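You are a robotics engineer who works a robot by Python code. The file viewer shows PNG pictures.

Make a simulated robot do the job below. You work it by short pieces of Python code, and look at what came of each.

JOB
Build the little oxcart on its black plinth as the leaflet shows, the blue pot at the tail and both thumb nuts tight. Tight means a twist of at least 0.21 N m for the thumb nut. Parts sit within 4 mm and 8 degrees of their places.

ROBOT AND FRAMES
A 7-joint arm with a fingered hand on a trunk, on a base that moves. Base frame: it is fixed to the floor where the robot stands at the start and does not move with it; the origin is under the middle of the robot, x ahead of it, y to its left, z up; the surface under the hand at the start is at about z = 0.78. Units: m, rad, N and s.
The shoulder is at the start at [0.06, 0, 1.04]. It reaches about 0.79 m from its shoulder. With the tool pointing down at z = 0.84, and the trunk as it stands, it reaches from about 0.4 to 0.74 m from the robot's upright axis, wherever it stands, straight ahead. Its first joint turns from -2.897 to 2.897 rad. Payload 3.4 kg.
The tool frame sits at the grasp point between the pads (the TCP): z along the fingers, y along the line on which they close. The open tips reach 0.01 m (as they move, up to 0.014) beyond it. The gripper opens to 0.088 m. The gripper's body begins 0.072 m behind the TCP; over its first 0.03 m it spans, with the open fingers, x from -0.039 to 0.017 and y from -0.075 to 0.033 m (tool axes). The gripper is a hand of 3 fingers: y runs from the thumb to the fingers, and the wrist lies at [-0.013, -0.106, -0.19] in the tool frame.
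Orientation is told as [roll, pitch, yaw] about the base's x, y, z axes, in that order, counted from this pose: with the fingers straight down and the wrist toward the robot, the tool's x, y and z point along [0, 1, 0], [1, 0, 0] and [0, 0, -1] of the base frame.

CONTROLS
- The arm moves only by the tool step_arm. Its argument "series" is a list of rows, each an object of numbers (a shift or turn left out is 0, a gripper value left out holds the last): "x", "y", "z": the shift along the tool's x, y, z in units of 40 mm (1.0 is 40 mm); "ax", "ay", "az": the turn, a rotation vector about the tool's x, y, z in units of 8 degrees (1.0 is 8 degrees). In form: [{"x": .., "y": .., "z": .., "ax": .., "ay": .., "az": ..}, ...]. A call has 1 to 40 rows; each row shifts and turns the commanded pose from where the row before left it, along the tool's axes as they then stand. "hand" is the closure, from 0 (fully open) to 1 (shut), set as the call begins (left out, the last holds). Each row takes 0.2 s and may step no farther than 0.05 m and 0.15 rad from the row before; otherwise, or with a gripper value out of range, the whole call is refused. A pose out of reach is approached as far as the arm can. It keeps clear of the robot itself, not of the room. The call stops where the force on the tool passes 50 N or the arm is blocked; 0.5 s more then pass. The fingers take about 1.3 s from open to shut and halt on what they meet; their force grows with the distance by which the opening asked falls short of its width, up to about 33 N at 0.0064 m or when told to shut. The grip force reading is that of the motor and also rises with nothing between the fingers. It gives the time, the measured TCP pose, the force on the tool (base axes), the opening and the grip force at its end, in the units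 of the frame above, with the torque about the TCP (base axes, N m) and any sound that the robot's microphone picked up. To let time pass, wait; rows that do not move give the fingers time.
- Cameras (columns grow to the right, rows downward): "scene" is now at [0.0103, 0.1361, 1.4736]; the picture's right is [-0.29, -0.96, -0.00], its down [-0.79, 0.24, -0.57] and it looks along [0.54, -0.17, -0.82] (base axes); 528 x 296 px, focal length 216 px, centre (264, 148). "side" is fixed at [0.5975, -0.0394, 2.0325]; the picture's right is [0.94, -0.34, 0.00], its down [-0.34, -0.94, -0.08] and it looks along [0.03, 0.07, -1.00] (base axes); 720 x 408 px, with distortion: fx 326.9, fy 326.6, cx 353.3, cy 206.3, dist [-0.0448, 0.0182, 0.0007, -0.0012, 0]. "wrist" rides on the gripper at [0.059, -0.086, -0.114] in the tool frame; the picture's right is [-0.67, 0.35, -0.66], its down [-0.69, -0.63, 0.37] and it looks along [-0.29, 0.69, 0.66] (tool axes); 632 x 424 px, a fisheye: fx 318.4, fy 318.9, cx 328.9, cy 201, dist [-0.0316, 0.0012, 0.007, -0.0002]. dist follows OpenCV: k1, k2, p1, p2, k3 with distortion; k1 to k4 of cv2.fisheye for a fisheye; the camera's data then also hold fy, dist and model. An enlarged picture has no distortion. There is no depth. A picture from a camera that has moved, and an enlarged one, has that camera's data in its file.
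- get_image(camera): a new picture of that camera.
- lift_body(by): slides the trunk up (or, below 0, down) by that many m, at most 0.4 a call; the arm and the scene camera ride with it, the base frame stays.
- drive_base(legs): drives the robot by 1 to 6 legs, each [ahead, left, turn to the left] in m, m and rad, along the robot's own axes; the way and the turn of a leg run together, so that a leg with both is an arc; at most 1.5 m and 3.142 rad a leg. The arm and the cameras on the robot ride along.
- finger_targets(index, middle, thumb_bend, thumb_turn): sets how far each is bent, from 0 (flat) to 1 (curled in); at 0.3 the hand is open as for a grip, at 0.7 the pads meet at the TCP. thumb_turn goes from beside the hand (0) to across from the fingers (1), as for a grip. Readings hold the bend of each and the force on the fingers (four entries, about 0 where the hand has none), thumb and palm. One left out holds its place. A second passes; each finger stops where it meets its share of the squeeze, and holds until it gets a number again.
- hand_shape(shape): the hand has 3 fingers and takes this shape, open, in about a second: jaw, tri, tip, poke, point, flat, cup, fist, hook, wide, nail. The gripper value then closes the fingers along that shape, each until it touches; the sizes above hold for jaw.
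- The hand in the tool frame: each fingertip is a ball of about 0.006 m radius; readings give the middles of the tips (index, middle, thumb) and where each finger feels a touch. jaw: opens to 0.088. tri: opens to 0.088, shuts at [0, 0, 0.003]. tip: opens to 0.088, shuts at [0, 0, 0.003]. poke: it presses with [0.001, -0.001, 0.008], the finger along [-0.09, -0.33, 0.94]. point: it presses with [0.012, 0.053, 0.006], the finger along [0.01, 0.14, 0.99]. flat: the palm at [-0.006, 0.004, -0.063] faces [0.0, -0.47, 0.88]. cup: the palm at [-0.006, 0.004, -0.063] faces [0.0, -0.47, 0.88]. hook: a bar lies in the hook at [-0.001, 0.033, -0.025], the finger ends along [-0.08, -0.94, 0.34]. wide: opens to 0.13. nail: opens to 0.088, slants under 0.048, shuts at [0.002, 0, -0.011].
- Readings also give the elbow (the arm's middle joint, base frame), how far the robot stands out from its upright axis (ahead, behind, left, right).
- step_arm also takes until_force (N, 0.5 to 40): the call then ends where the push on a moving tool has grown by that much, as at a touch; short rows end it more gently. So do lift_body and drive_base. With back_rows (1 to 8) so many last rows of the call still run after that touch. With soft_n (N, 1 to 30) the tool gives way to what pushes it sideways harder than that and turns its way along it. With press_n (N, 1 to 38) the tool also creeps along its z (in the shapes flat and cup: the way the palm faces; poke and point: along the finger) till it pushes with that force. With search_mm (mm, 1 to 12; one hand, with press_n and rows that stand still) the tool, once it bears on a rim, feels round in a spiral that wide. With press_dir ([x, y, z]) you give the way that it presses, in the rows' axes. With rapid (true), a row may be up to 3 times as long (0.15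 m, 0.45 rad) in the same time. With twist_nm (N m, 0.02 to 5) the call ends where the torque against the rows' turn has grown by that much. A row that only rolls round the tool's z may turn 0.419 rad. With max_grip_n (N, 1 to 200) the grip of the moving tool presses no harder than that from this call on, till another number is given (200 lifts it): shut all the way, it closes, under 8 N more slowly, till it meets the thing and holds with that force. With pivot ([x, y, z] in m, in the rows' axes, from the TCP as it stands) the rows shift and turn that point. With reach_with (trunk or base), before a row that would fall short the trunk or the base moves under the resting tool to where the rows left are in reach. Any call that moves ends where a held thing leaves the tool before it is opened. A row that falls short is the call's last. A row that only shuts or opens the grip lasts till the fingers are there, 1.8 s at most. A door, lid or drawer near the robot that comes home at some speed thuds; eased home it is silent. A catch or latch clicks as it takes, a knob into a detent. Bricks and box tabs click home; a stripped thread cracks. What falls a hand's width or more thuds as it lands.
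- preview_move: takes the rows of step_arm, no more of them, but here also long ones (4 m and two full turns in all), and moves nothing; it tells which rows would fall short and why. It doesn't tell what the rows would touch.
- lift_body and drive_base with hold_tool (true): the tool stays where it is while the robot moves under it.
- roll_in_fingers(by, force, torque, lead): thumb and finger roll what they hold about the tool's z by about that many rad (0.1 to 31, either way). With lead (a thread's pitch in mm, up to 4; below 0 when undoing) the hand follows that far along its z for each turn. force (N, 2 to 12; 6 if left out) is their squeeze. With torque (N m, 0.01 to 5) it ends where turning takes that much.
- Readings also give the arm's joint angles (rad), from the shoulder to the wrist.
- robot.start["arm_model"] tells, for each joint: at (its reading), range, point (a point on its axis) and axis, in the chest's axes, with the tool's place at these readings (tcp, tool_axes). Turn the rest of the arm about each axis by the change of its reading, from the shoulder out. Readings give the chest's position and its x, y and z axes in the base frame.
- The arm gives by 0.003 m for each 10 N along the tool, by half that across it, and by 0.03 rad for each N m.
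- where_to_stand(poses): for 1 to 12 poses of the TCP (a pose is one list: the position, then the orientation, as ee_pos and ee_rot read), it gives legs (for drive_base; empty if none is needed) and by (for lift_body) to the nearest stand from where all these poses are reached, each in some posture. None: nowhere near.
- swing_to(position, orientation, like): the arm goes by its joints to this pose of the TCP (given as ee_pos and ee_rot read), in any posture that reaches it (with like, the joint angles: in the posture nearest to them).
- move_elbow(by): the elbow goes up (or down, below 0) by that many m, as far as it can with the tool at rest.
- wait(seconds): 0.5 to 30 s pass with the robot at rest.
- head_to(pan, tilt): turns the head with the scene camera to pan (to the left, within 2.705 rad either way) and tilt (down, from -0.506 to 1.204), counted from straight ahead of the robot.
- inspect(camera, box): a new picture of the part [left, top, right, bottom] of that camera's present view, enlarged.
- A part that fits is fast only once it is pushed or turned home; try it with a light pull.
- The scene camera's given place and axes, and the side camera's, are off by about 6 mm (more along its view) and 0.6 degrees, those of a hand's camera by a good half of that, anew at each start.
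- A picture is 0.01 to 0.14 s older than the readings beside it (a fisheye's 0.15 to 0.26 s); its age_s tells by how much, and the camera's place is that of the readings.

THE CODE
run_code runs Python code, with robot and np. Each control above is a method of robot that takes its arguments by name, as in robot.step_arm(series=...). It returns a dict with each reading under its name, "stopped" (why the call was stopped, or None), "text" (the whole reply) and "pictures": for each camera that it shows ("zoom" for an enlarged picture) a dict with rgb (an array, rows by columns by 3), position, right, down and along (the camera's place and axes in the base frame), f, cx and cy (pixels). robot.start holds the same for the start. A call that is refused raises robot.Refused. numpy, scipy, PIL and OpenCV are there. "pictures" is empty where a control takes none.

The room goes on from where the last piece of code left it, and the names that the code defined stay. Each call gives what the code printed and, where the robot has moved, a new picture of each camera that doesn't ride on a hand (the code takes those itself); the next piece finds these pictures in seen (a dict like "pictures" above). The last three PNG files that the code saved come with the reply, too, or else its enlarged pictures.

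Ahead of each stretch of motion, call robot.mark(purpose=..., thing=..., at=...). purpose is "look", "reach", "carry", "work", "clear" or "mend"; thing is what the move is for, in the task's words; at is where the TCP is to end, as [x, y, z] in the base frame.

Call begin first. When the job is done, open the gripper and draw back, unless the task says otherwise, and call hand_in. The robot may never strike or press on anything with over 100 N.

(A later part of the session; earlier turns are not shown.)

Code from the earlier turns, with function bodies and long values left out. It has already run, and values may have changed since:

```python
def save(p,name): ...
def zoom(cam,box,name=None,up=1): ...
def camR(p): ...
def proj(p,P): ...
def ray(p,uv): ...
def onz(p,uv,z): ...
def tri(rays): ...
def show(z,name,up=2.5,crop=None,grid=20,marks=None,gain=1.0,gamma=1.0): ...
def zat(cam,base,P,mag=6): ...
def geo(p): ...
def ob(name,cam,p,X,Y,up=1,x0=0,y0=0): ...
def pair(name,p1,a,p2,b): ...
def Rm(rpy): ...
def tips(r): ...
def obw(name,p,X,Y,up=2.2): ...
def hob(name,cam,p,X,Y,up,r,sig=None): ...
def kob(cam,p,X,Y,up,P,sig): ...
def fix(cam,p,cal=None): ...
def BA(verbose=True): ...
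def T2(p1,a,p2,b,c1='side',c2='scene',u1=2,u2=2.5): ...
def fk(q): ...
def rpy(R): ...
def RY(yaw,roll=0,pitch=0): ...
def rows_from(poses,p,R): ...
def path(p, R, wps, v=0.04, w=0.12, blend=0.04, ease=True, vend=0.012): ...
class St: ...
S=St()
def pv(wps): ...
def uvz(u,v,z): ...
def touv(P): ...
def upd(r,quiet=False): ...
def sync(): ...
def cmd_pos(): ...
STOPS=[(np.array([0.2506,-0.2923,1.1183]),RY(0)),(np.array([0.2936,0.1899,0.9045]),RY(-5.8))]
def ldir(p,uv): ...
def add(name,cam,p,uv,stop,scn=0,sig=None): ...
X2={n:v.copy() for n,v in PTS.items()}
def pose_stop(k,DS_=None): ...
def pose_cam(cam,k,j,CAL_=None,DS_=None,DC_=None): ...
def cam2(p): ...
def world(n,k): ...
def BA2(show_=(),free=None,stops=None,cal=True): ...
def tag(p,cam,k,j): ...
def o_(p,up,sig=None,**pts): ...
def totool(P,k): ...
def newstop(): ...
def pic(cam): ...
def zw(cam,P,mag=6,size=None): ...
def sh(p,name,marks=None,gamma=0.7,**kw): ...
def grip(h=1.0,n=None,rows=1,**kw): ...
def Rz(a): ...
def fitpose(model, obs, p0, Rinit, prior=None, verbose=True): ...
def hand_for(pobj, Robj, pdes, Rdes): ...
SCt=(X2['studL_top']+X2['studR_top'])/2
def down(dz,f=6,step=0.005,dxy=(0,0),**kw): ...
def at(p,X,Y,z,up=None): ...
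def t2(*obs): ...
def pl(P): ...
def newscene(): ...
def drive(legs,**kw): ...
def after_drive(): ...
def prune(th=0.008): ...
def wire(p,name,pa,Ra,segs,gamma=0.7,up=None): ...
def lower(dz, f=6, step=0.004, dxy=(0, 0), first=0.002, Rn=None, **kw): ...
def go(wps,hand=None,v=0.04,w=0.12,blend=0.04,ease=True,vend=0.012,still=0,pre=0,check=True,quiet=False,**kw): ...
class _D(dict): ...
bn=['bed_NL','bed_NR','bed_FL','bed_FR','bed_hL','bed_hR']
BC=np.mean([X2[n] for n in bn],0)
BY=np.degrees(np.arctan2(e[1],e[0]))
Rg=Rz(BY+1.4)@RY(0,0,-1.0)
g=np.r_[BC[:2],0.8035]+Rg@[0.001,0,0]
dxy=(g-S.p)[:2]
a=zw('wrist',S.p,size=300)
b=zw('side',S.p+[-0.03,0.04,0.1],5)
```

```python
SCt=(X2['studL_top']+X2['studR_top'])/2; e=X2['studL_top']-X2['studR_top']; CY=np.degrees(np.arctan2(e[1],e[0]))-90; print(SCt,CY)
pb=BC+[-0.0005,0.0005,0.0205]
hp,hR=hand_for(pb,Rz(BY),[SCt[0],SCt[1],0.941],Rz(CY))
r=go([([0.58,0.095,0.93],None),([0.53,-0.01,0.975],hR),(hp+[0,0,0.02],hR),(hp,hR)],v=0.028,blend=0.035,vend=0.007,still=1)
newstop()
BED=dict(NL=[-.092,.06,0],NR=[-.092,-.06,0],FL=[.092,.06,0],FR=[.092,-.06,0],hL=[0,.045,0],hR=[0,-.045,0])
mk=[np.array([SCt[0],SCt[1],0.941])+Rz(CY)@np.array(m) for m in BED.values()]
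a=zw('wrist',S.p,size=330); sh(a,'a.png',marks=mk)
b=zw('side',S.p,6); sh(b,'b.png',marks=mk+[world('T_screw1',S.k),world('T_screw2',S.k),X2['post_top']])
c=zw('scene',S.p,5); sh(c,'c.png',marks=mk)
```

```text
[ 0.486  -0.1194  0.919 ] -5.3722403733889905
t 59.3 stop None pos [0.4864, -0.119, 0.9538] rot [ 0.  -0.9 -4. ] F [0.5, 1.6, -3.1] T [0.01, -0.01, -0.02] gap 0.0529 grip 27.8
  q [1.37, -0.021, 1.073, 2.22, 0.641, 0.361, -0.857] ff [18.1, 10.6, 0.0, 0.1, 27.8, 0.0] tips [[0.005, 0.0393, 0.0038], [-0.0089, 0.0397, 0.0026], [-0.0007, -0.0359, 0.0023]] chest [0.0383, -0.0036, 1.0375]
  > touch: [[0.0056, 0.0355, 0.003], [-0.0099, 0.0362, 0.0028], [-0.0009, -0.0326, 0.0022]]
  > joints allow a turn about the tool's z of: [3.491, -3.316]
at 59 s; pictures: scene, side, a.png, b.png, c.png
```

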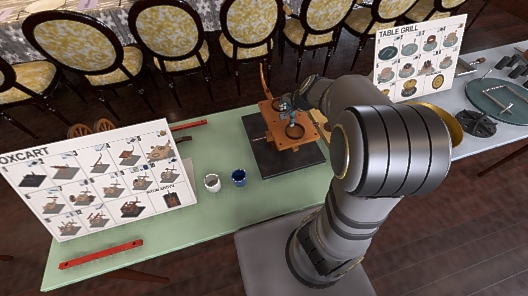

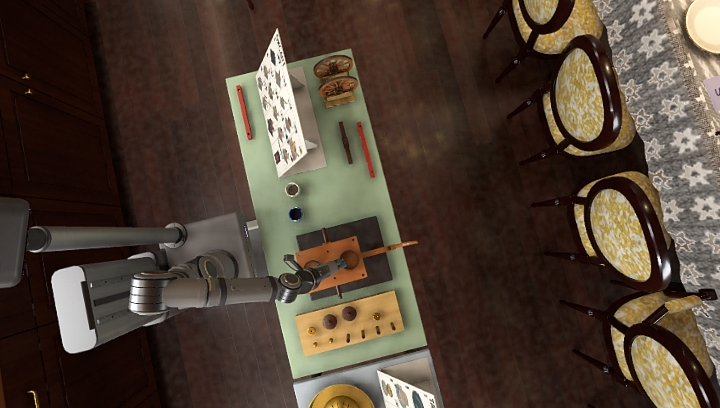

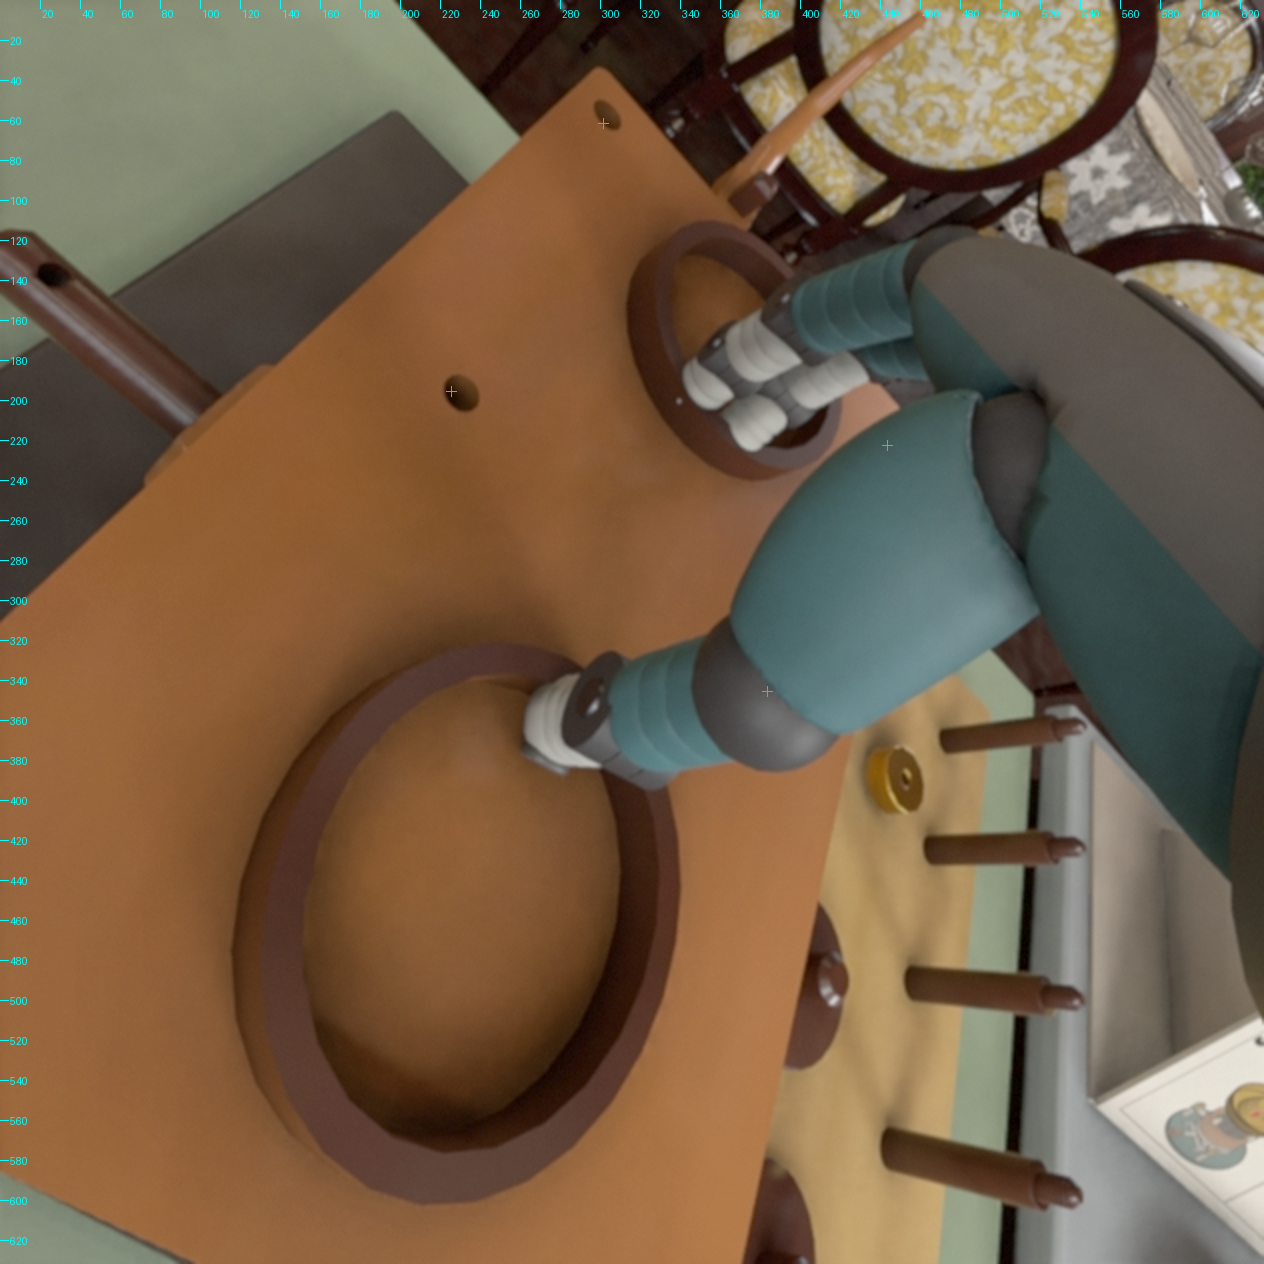

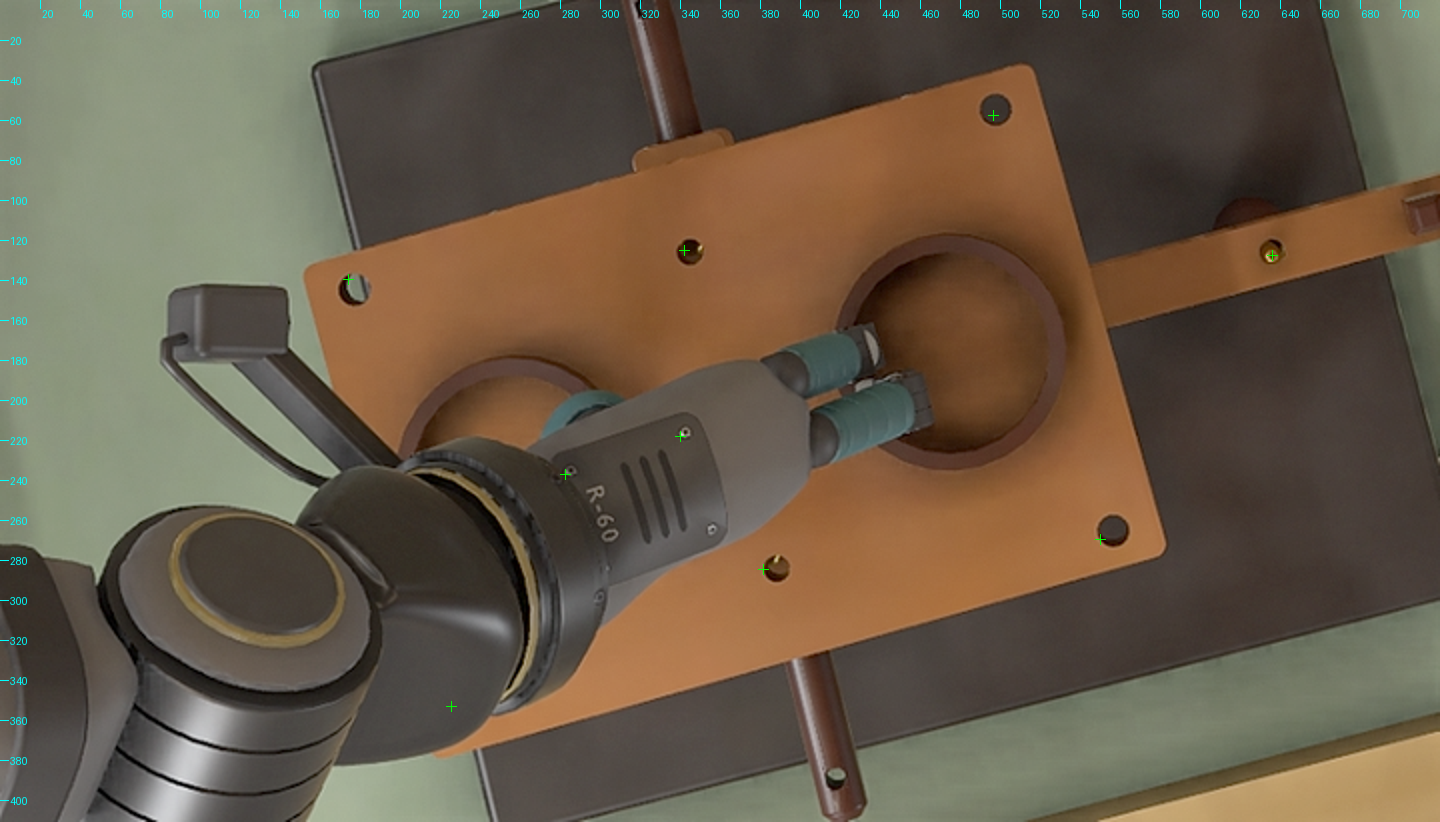

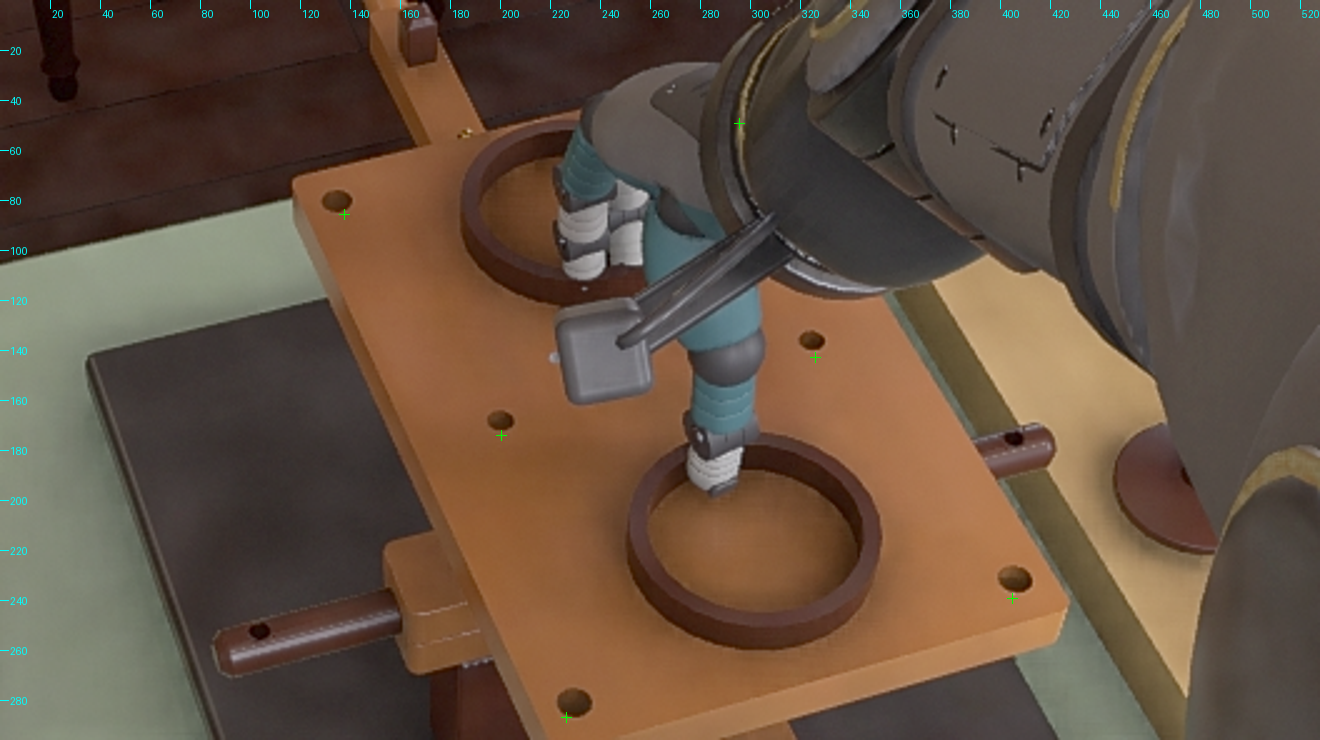

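```python
newscene(); c['scn']=S.j
o_(a,2,0.0004,holeL=(53,275),nutF=(906,777)); o_(b,2,T_screw1=(685,432),T_screw2=(571,471),holeR=(836,776)); o_(c,2.5,0.0003,holeL=(260,630),holeR=(1013,438),post_top=(466,133))
prune(); BA2(['holeL','holeR','studL_top','studR_top'])
pa,Ra=fitpose(BED,[(a,'hL',461,393),(a,'FL',607.5,115),(b,'NL',355,289),(b,'FL',995.5,109.5),(b,'FR',1113,530.5),(b,'hL',690,251.5),(b,'hR',777,568),(c,'FL',337,201),(c,'hL',500,420),(c,'hR',812,340.5),(c,'NL',574,702),(c,'NR',1014.5,579)],SCt+[0,0,0.02],Rz(CY))
SCt=(X2['studL_top']+X2['studR_top'])/2; e=X2['studL_top']-X2['studR_top']; CY=np.degrees(np.arctan2(e[1],e[0]))-90; print(SCt,CY)
hp,hR=hand_for(pa,Ra,[SCt[0],SCt[1],0.938],Rz(CY)); print(hp-S.p,np.degrees(rpy(hR)))
```

```text
cal {'side': array([-2.4, -1.8, -5.4, -0.7, -0.4,  2.3]), 'scene': array([ 3.5, -6.4, 12.1, -4.9, -0.9, -8. ]), 'wrist': array([ 2.3,  2.7,  1.6, -1.1, -2.3, -7.8])}
stops {8: array([-0.9,  1. , -2.4,  0. ,  0.2, -0.6]), 11: array([ 2.4, -0.9, -0.8, -0.1,  0.3, -0.3]), 14: array([ 1.7, -2. , -4.2,  1.5,  0.5,  1. ])}
studL_top [ 0.4901 -0.0751  0.9189] [0.5 0.1 1.  0.1 0.2 0.8 0.5 0.4] sd [0.5 0.5 1. ]
studR_top [ 0.4816 -0.1646  0.9186] [0.2 0.1 0.6 0.2 0.5 0.7 0.7] sd [0.5 0.5 1. ]
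holeL [ 0.4975 -0.0064  0.8814] [0.3 0.1 0.4 0.1] sd [0.6 0.5 1.2]
holeR [ 0.4753 -0.2346  0.8817] [0.7 0.5 0.2] sd [0.6 0.6 1.1]
pose [ 0.4886 -0.1206  0.9432] rpy [ 0.99 -0.45 -4.18] res mm [0.17, 0.22, 0.33, 0.38, 0.22, 0.17, 0.16, 0.56, 0.26, 0.08, 0.11, 0.24] sd [0.22 0.12 0.06] [0.12 0.08 0.21]
[ 0.4859 -0.1198  0.9188] -5.409592777766704
[-0.0026  0.0009 -0.0052] [-0.9976 -0.552  -5.2518]
at 59 s; pictures: none, as the robot has not moved
```

```python
def newstop():
    STOPS.append((S.p.copy(),S.R.copy())); S.k=len(STOPS)-1; newscene(); return S.k
r=go([(hp,hR)],v=0.004,w=0.02,ease=False,still=1)
newstop()
mk=[np.array([SCt[0],SCt[1],0.938])+Rz(CY)@np.array(m) for m in BED.values()]
b=zw('side',S.p,6); sh(b,'b.png',marks=mk+[world('T_screw1',S.k),X2['holeR'],X2['post_top']])
c=zw('scene',S.p,5); sh(c,'c.png',marks=mk+[X2['holeL'],X2['holeR']])
```

```text
t 60.1 stop None pos [0.4839, -0.1168, 0.9477] rot [-1.  -0.6 -5.2] F [0.7, 0.4, -3.1] T [-0.01, 0.02, 0.01] gap 0.0529 grip 28.0
  q [1.365, -0.035, 1.082, 2.246, 0.62, 0.326, -0.815] ff [18.0, 10.6, 0.0, 0.0, 27.9, 0.1] tips [[0.005, 0.0393, 0.0038], [-0.0089, 0.0397, 0.0026], [-0.0007, -0.0359, 0.0023]] chest [0.0382, -0.0035, 1.0375]
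  > touch: [[0.0052, 0.0361, 0.0033], [-0.0096, 0.0367, 0.0031], [-0.001, -0.0327, 0.0041]]
  > joints allow a turn about the tool's z of: [3.491, -3.316]
at 60 s; pictures: scene, side, b.png, c.png
```

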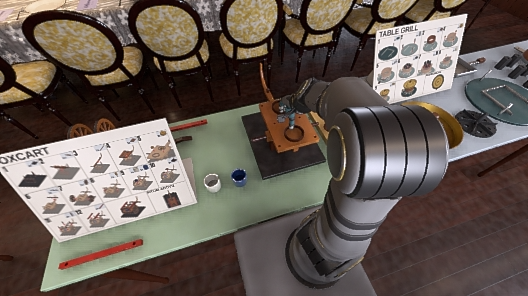

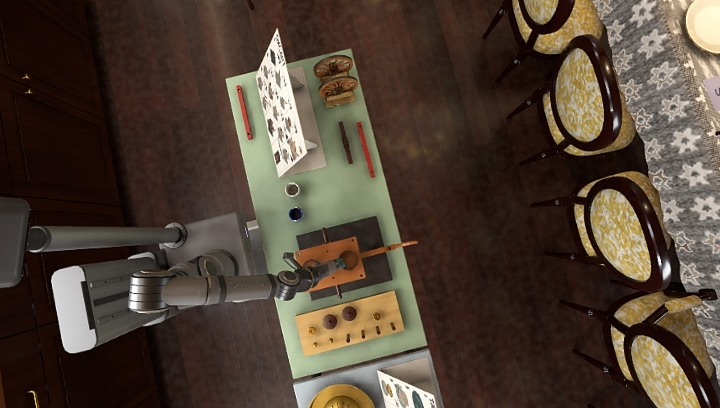

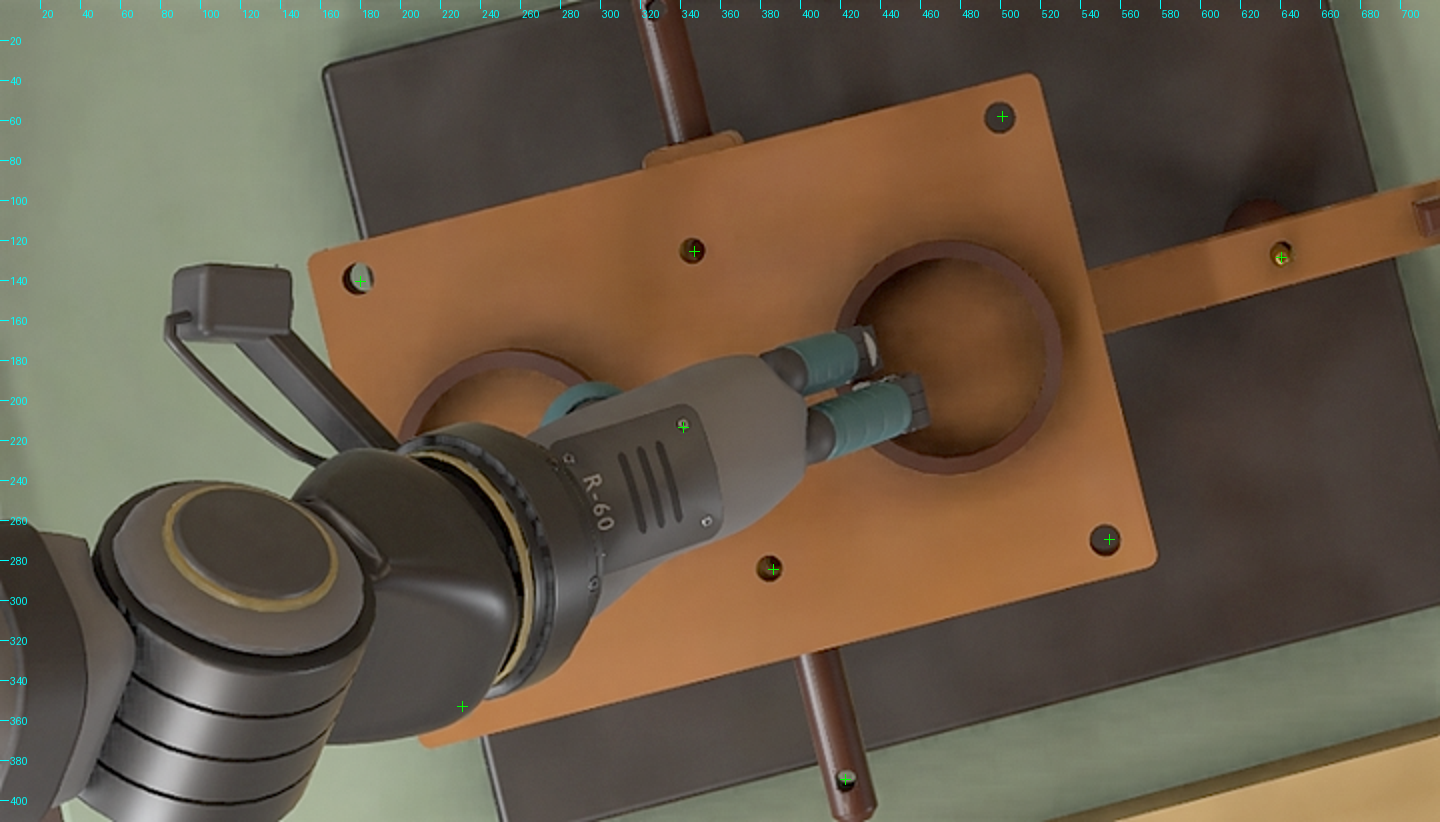

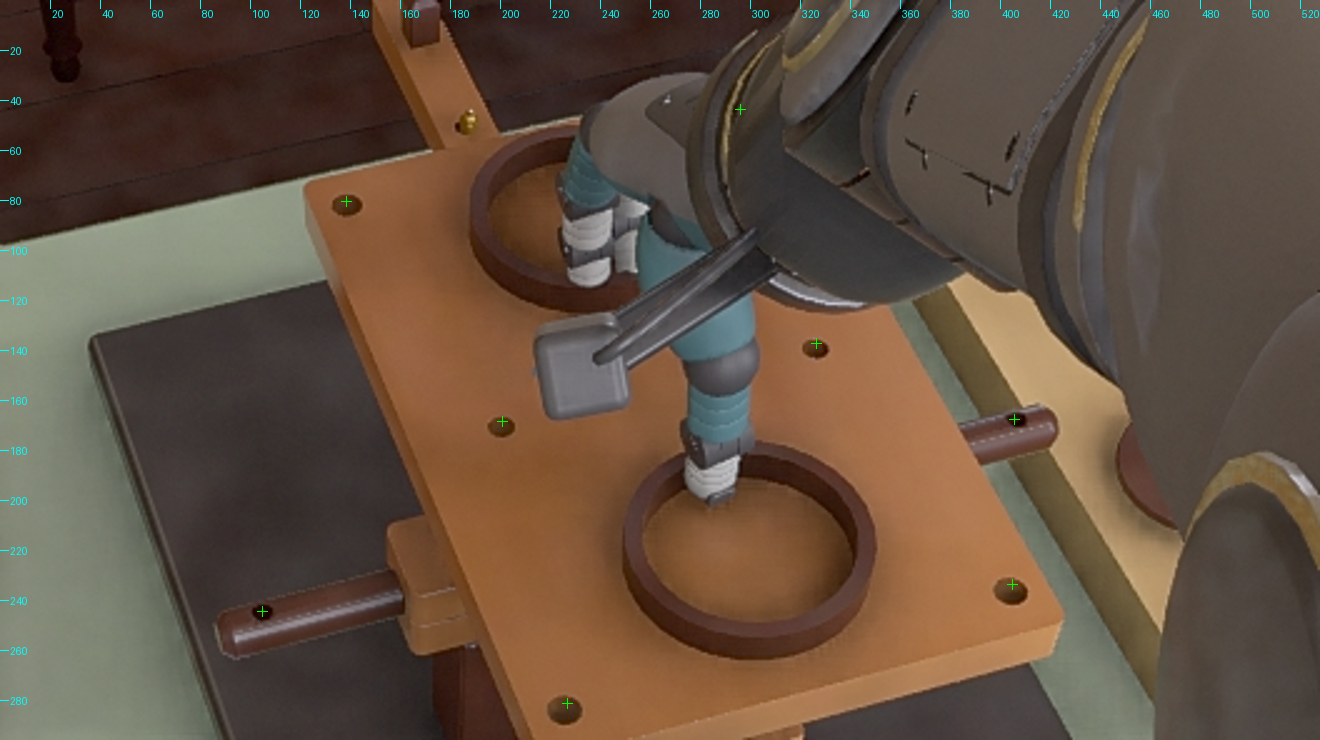

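```python
r=lower(0.040,f=7,dxy=(0.0008,-0.0003))
newstop()
c=zw('scene',S.p,5); sh(c,'c.png',marks=[np.array([SCt[0],SCt[1],0.9025])+Rz(CY)@np.array(m) for m in BED.values()])
```

```text
t 63.0 stop stopped in row 11: the force on the tool changed by as much as was asked; the commanded pose now lies on the row's line, as far along as the tool got pos [0.4849, -0.1189, 0.9141] rot [-1.  -0.6 -5.1] F [-0.9, 0.8, -0.8] T [0.02, 0.07, 0.02] gap 0.0534 grip 27.8
  q [1.234, 0.129, 0.99, 2.274, 0.339, 0.171, -0.613] ff [17.4, 10.9, 0.0, 0.1, 28.3, 0.0] tips [[0.0051, 0.038, 0.004], [-0.0089, 0.0397, 0.0026], [0.0005, -0.0359, 0.002]] chest [0.0381, -0.0036, 1.0373]
  > touch: [[0.0053, 0.036, 0.0029], [-0.0088, 0.0361, 0.0032], [0.0009, -0.0322, 0.0009]]
  > joints allow a turn about the tool's z of: [0.0, -3.491]
  > stopped in row 11: the force on the tool changed by as much as was asked; the commanded pose now lies on the row's line, as far along as the tool got
cmd [ 0.4847 -0.1173  0.9122] [-1.0096 -0.5548 -5.2372]
at 63 s; pictures: scene, side, c.png
```

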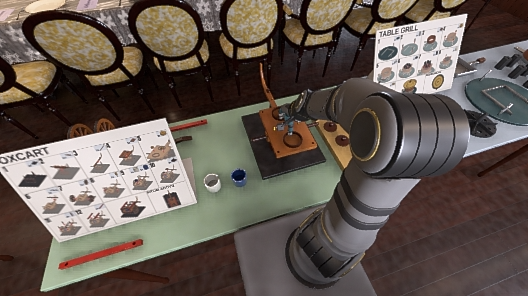

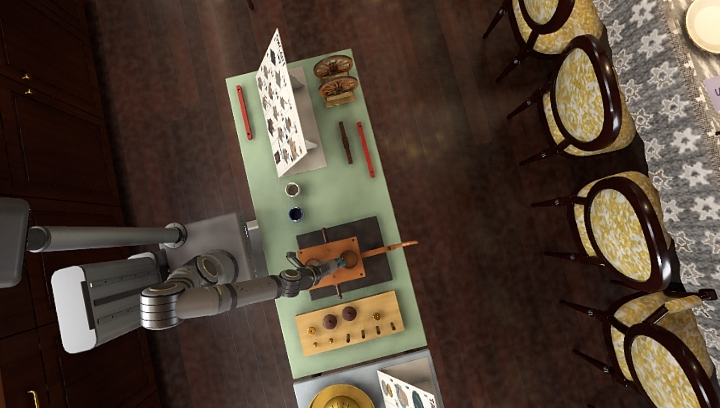

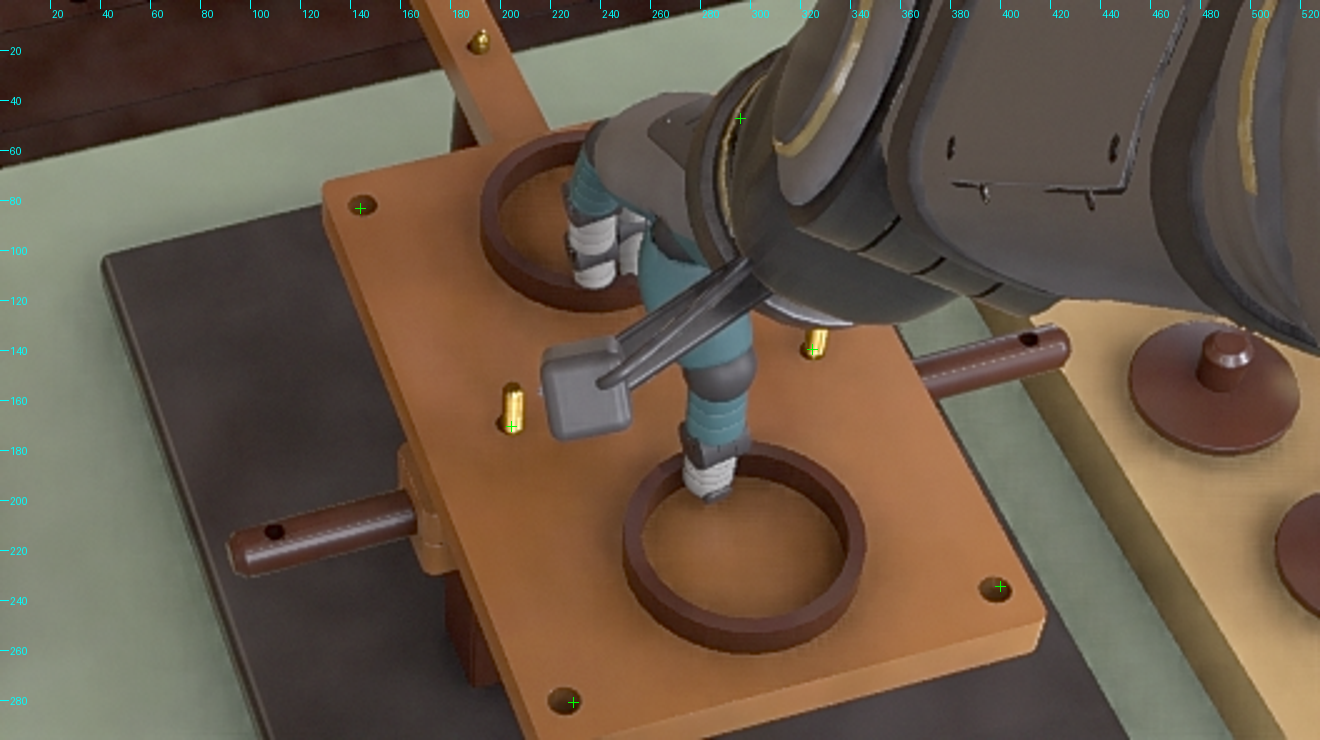

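```python
robot.mark(purpose='clear',thing='bed',at=[S.p[0],S.p[1],0.955])
r=go([(S.p+[0,0,0.045],None)],hand=0.0,pre=3,v=0.02,vend=0.01)
g=np.r_[X2['nutF'][:2],0.8205]; Rg=RY(-5.5)
robot.mark(purpose='reach',thing='thumb nut',at=g.tolist())
r=upd(robot.hand_shape(shape='tip'))
b=zw('side',S.p+[0.06,0,-0.04],5); sh(b,'c.png')
r=go([([0.55,-0.29,0.94],Rg),(g+[0,0,0.075],Rg),(g+[0,0,0.022],Rg)],hand=0.53,v=0.035,blend=0.03,vend=0.008)
newstop()
a=zw('wrist',g+[0,0,0.01],size=200); sh(a,'a.png',marks=[X2['nutF']]+list(tips(dict(r,ee_pos=S.p))))
b=zw('side',SCt+[0.06,0,0],5); sh(b,'b.png')
```

```text
t 69.7 stop None pos [0.4833, -0.1162, 0.9587] rot [-0.9 -0.7 -5.2] F [0.1, -0.5, -0.3] T [0.01, -0.02, -0.03] gap 0.0817 grip 0.2
  q [1.367, -0.073, 1.073, 2.227, 0.644, 0.374, -0.822] ff [0.0, 0.1, 0.0, 0.0, 0.1, 0.0] tips [[0.0049, 0.0505, 0.0019], [-0.0087, 0.0507, 0.0029], [0.0005, -0.0497, 0.0012]] chest [0.038, -0.0034, 1.0375]
  > joints allow a turn about the tool's z of: [3.491, -3.316]
t 71.0 stop None pos [0.4832, -0.1162, 0.9586] rot [-0.9 -0.7 -5.2] F [0.2, 0.2, -0.6] T [-0.02, 0.02, -0.01] gap 0.0804 grip 0.1
  q [1.367, -0.072, 1.073, 2.227, 0.642, 0.374, -0.82] ff [0.0, 0.0, 0.1, 0.1, 0.1, 0.0] tips [[0.0006, 0.0476, 0.0018], [-0.0068, -0.002, -0.0353], [0.0005, -0.0497, 0.0012]] chest [0.038, -0.0035, 1.0375]
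t 76.3 stop None pos [0.5703, -0.3647, 0.8426] rot [-0.1 -0.1 -5.3] F [0.1, 0.3, 0.1] T [0.02, -0.01, 0.04] gap 0.0398 grip 0.1
  q [1.037, 1.019, 0.613, 1.206, -0.117, 0.527, -0.728] ff [0.1, 0.0, 0.1, 0.1, 0.0, 0.1] tips [[-0.0006, 0.0266, 0.0034], [-0.0072, -0.0019, -0.0399], [0.0005, -0.0269, 0.0031]] chest [0.0386, -0.004, 1.0387]
  > joints allow a turn about the tool's z of: [1.92, -0.524]
at 76 s; pictures: scene, side, c.png, a.png, b.png
```

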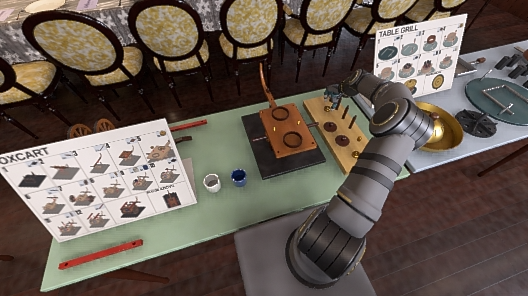

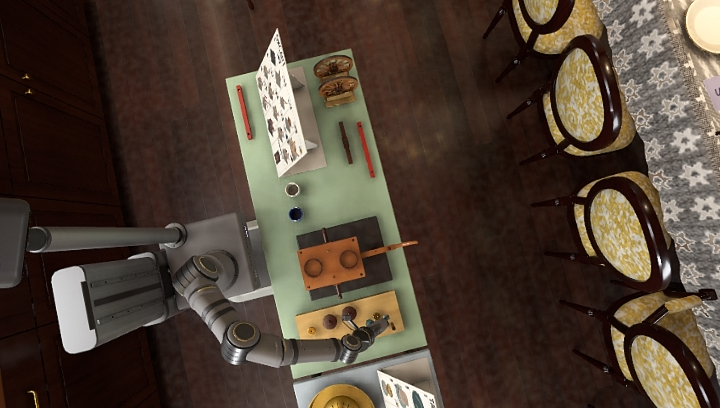

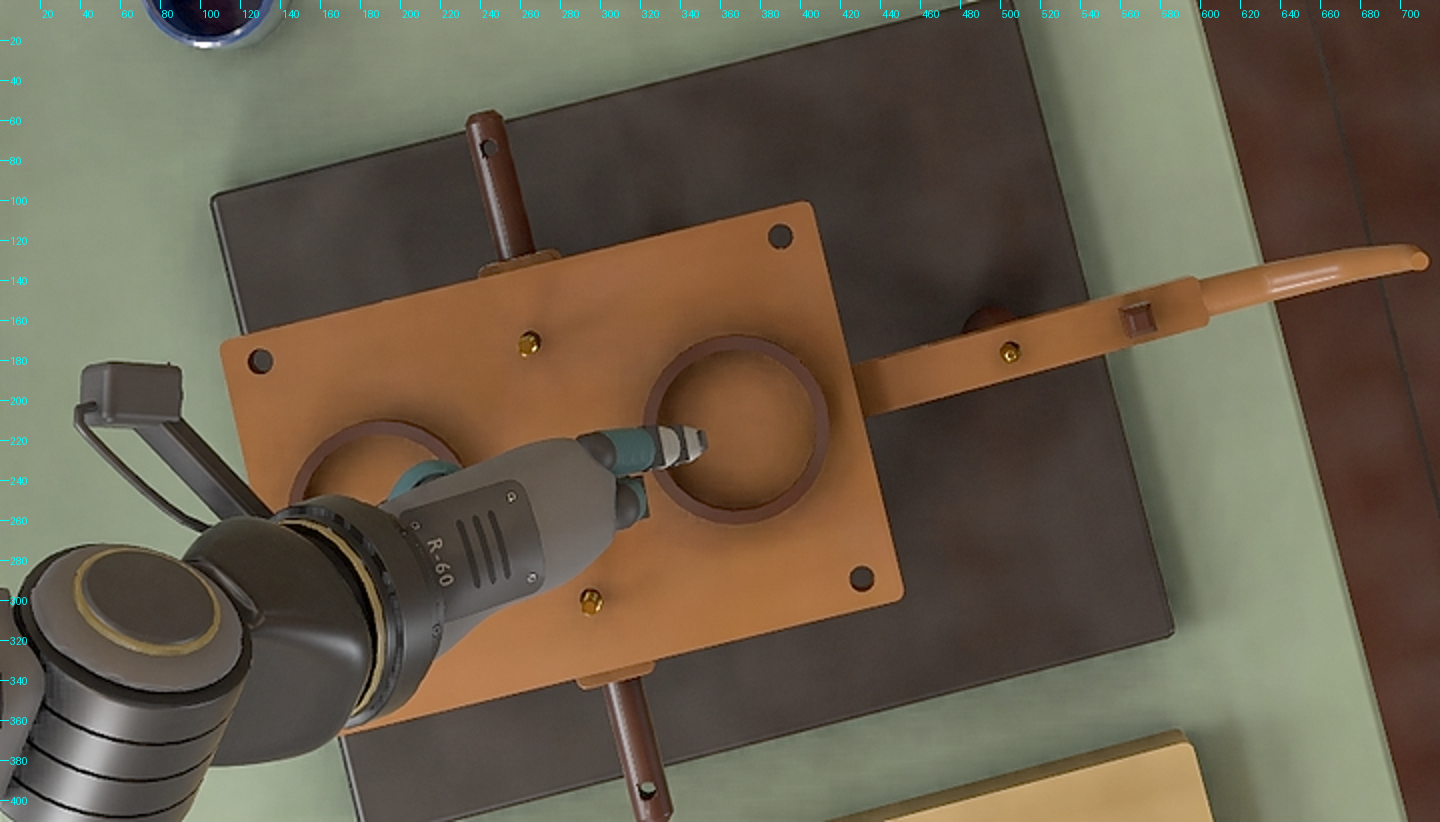

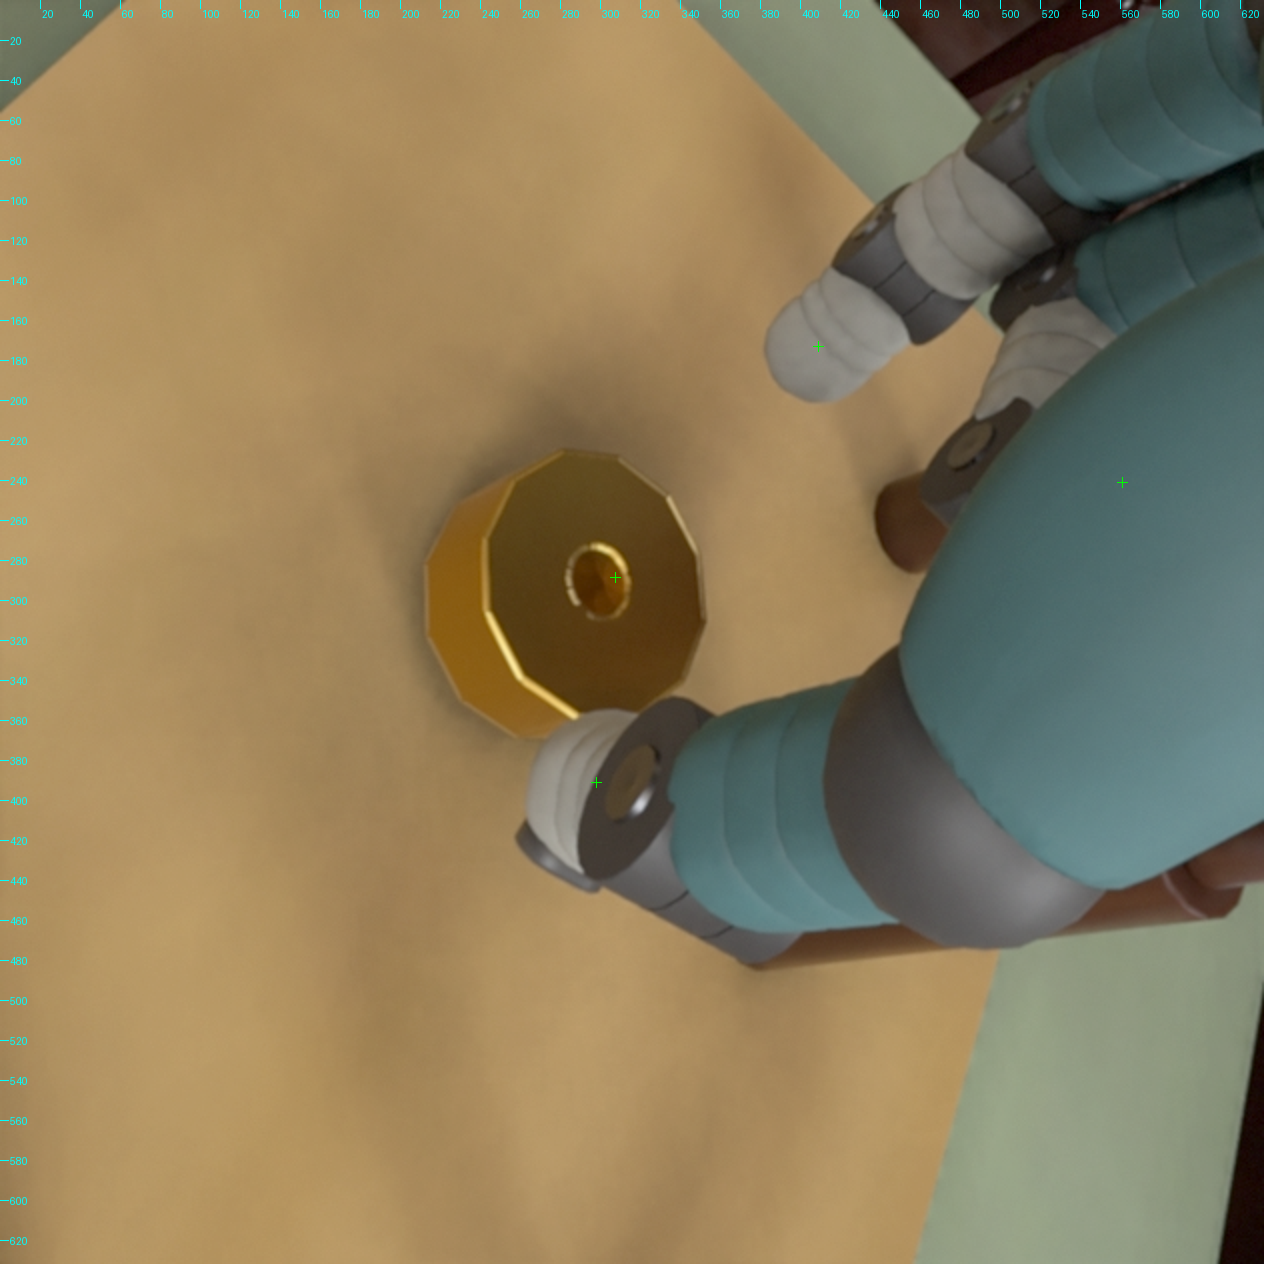

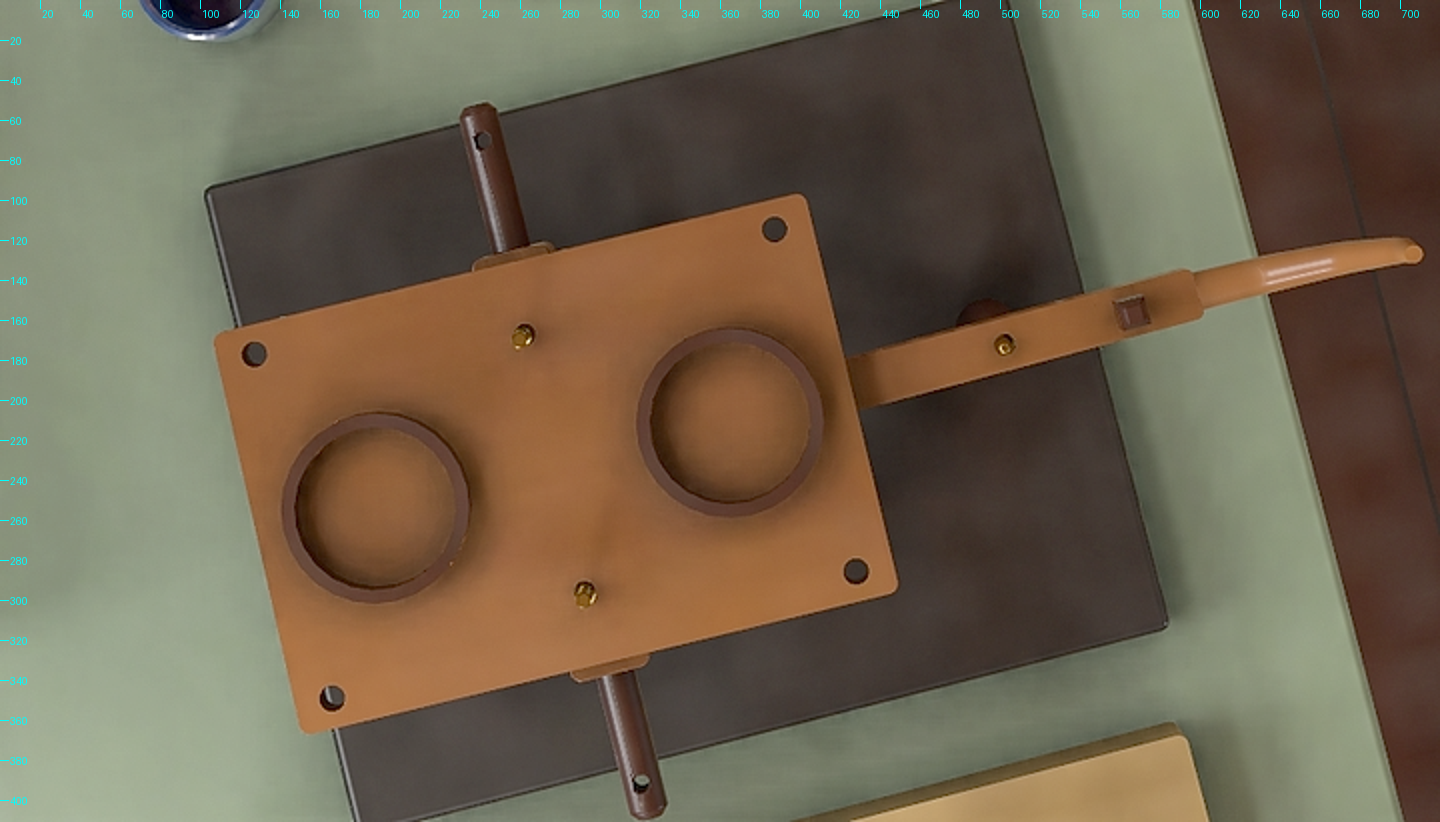

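```python
o_(b,2,cNL=(254,354),cNR=(332,698),cFL=(774.5,229.5),cFR=(856,571),cpeg=(1131,313),cringN=(375.5,507),cringF=(730,422),holeL=(483,140),holeR=(641,783),studL_top=(521,338),studR_top=(584,597),ctip=(1413,254))
o_(a,2,0.00015,nutF=(598,580.5))
c=zw('scene',SCt+[0.04,0,0],4); sh(c,'c.png')
b2=zw('side',g+[0,0,0.05],6); sh(b2,'b.png',marks=[world('T_screw1',S.k),world('T_screw2',S.k)])
c2=zw('scene',g+[0,0,0.03],6); sh(c2,'a.png',marks=[X2['nutF'],world('T_screw1',S.k),world('T_screw2',S.k)]+list(tips(dict(r,ee_pos=S.p))))
vs=np.array([at(a,*uv,0.823) for uv in [(567,451),(619,457),(667,497),(697,555),(705,621),(683,681),(577,716),(521,677),(489,612),(486,540),(515,481)]]); cc=at(a,598,580.5,0.823)
print(cc,X2['nutF'],np.linalg.norm(vs-cc,axis=1),np.degrees(np.arctan2(*(vs-cc)[:,[1,0]].T))%30)
```

```text
[ 0.5684 -0.3605  0.823 ] [ 0.5702 -0.3624  0.8224] [0.0133 0.0135 0.0133 0.0134 0.0137 0.0137 0.0135 0.0135 0.0132 0.0132 0.0131] [12.3869 14.326  14.1069 14.4668 15.1554 15.2894 15.2837 14.9896 15.7897 15.9313 14.8402]
at 76 s; pictures: c.png, b.png, a.png
```

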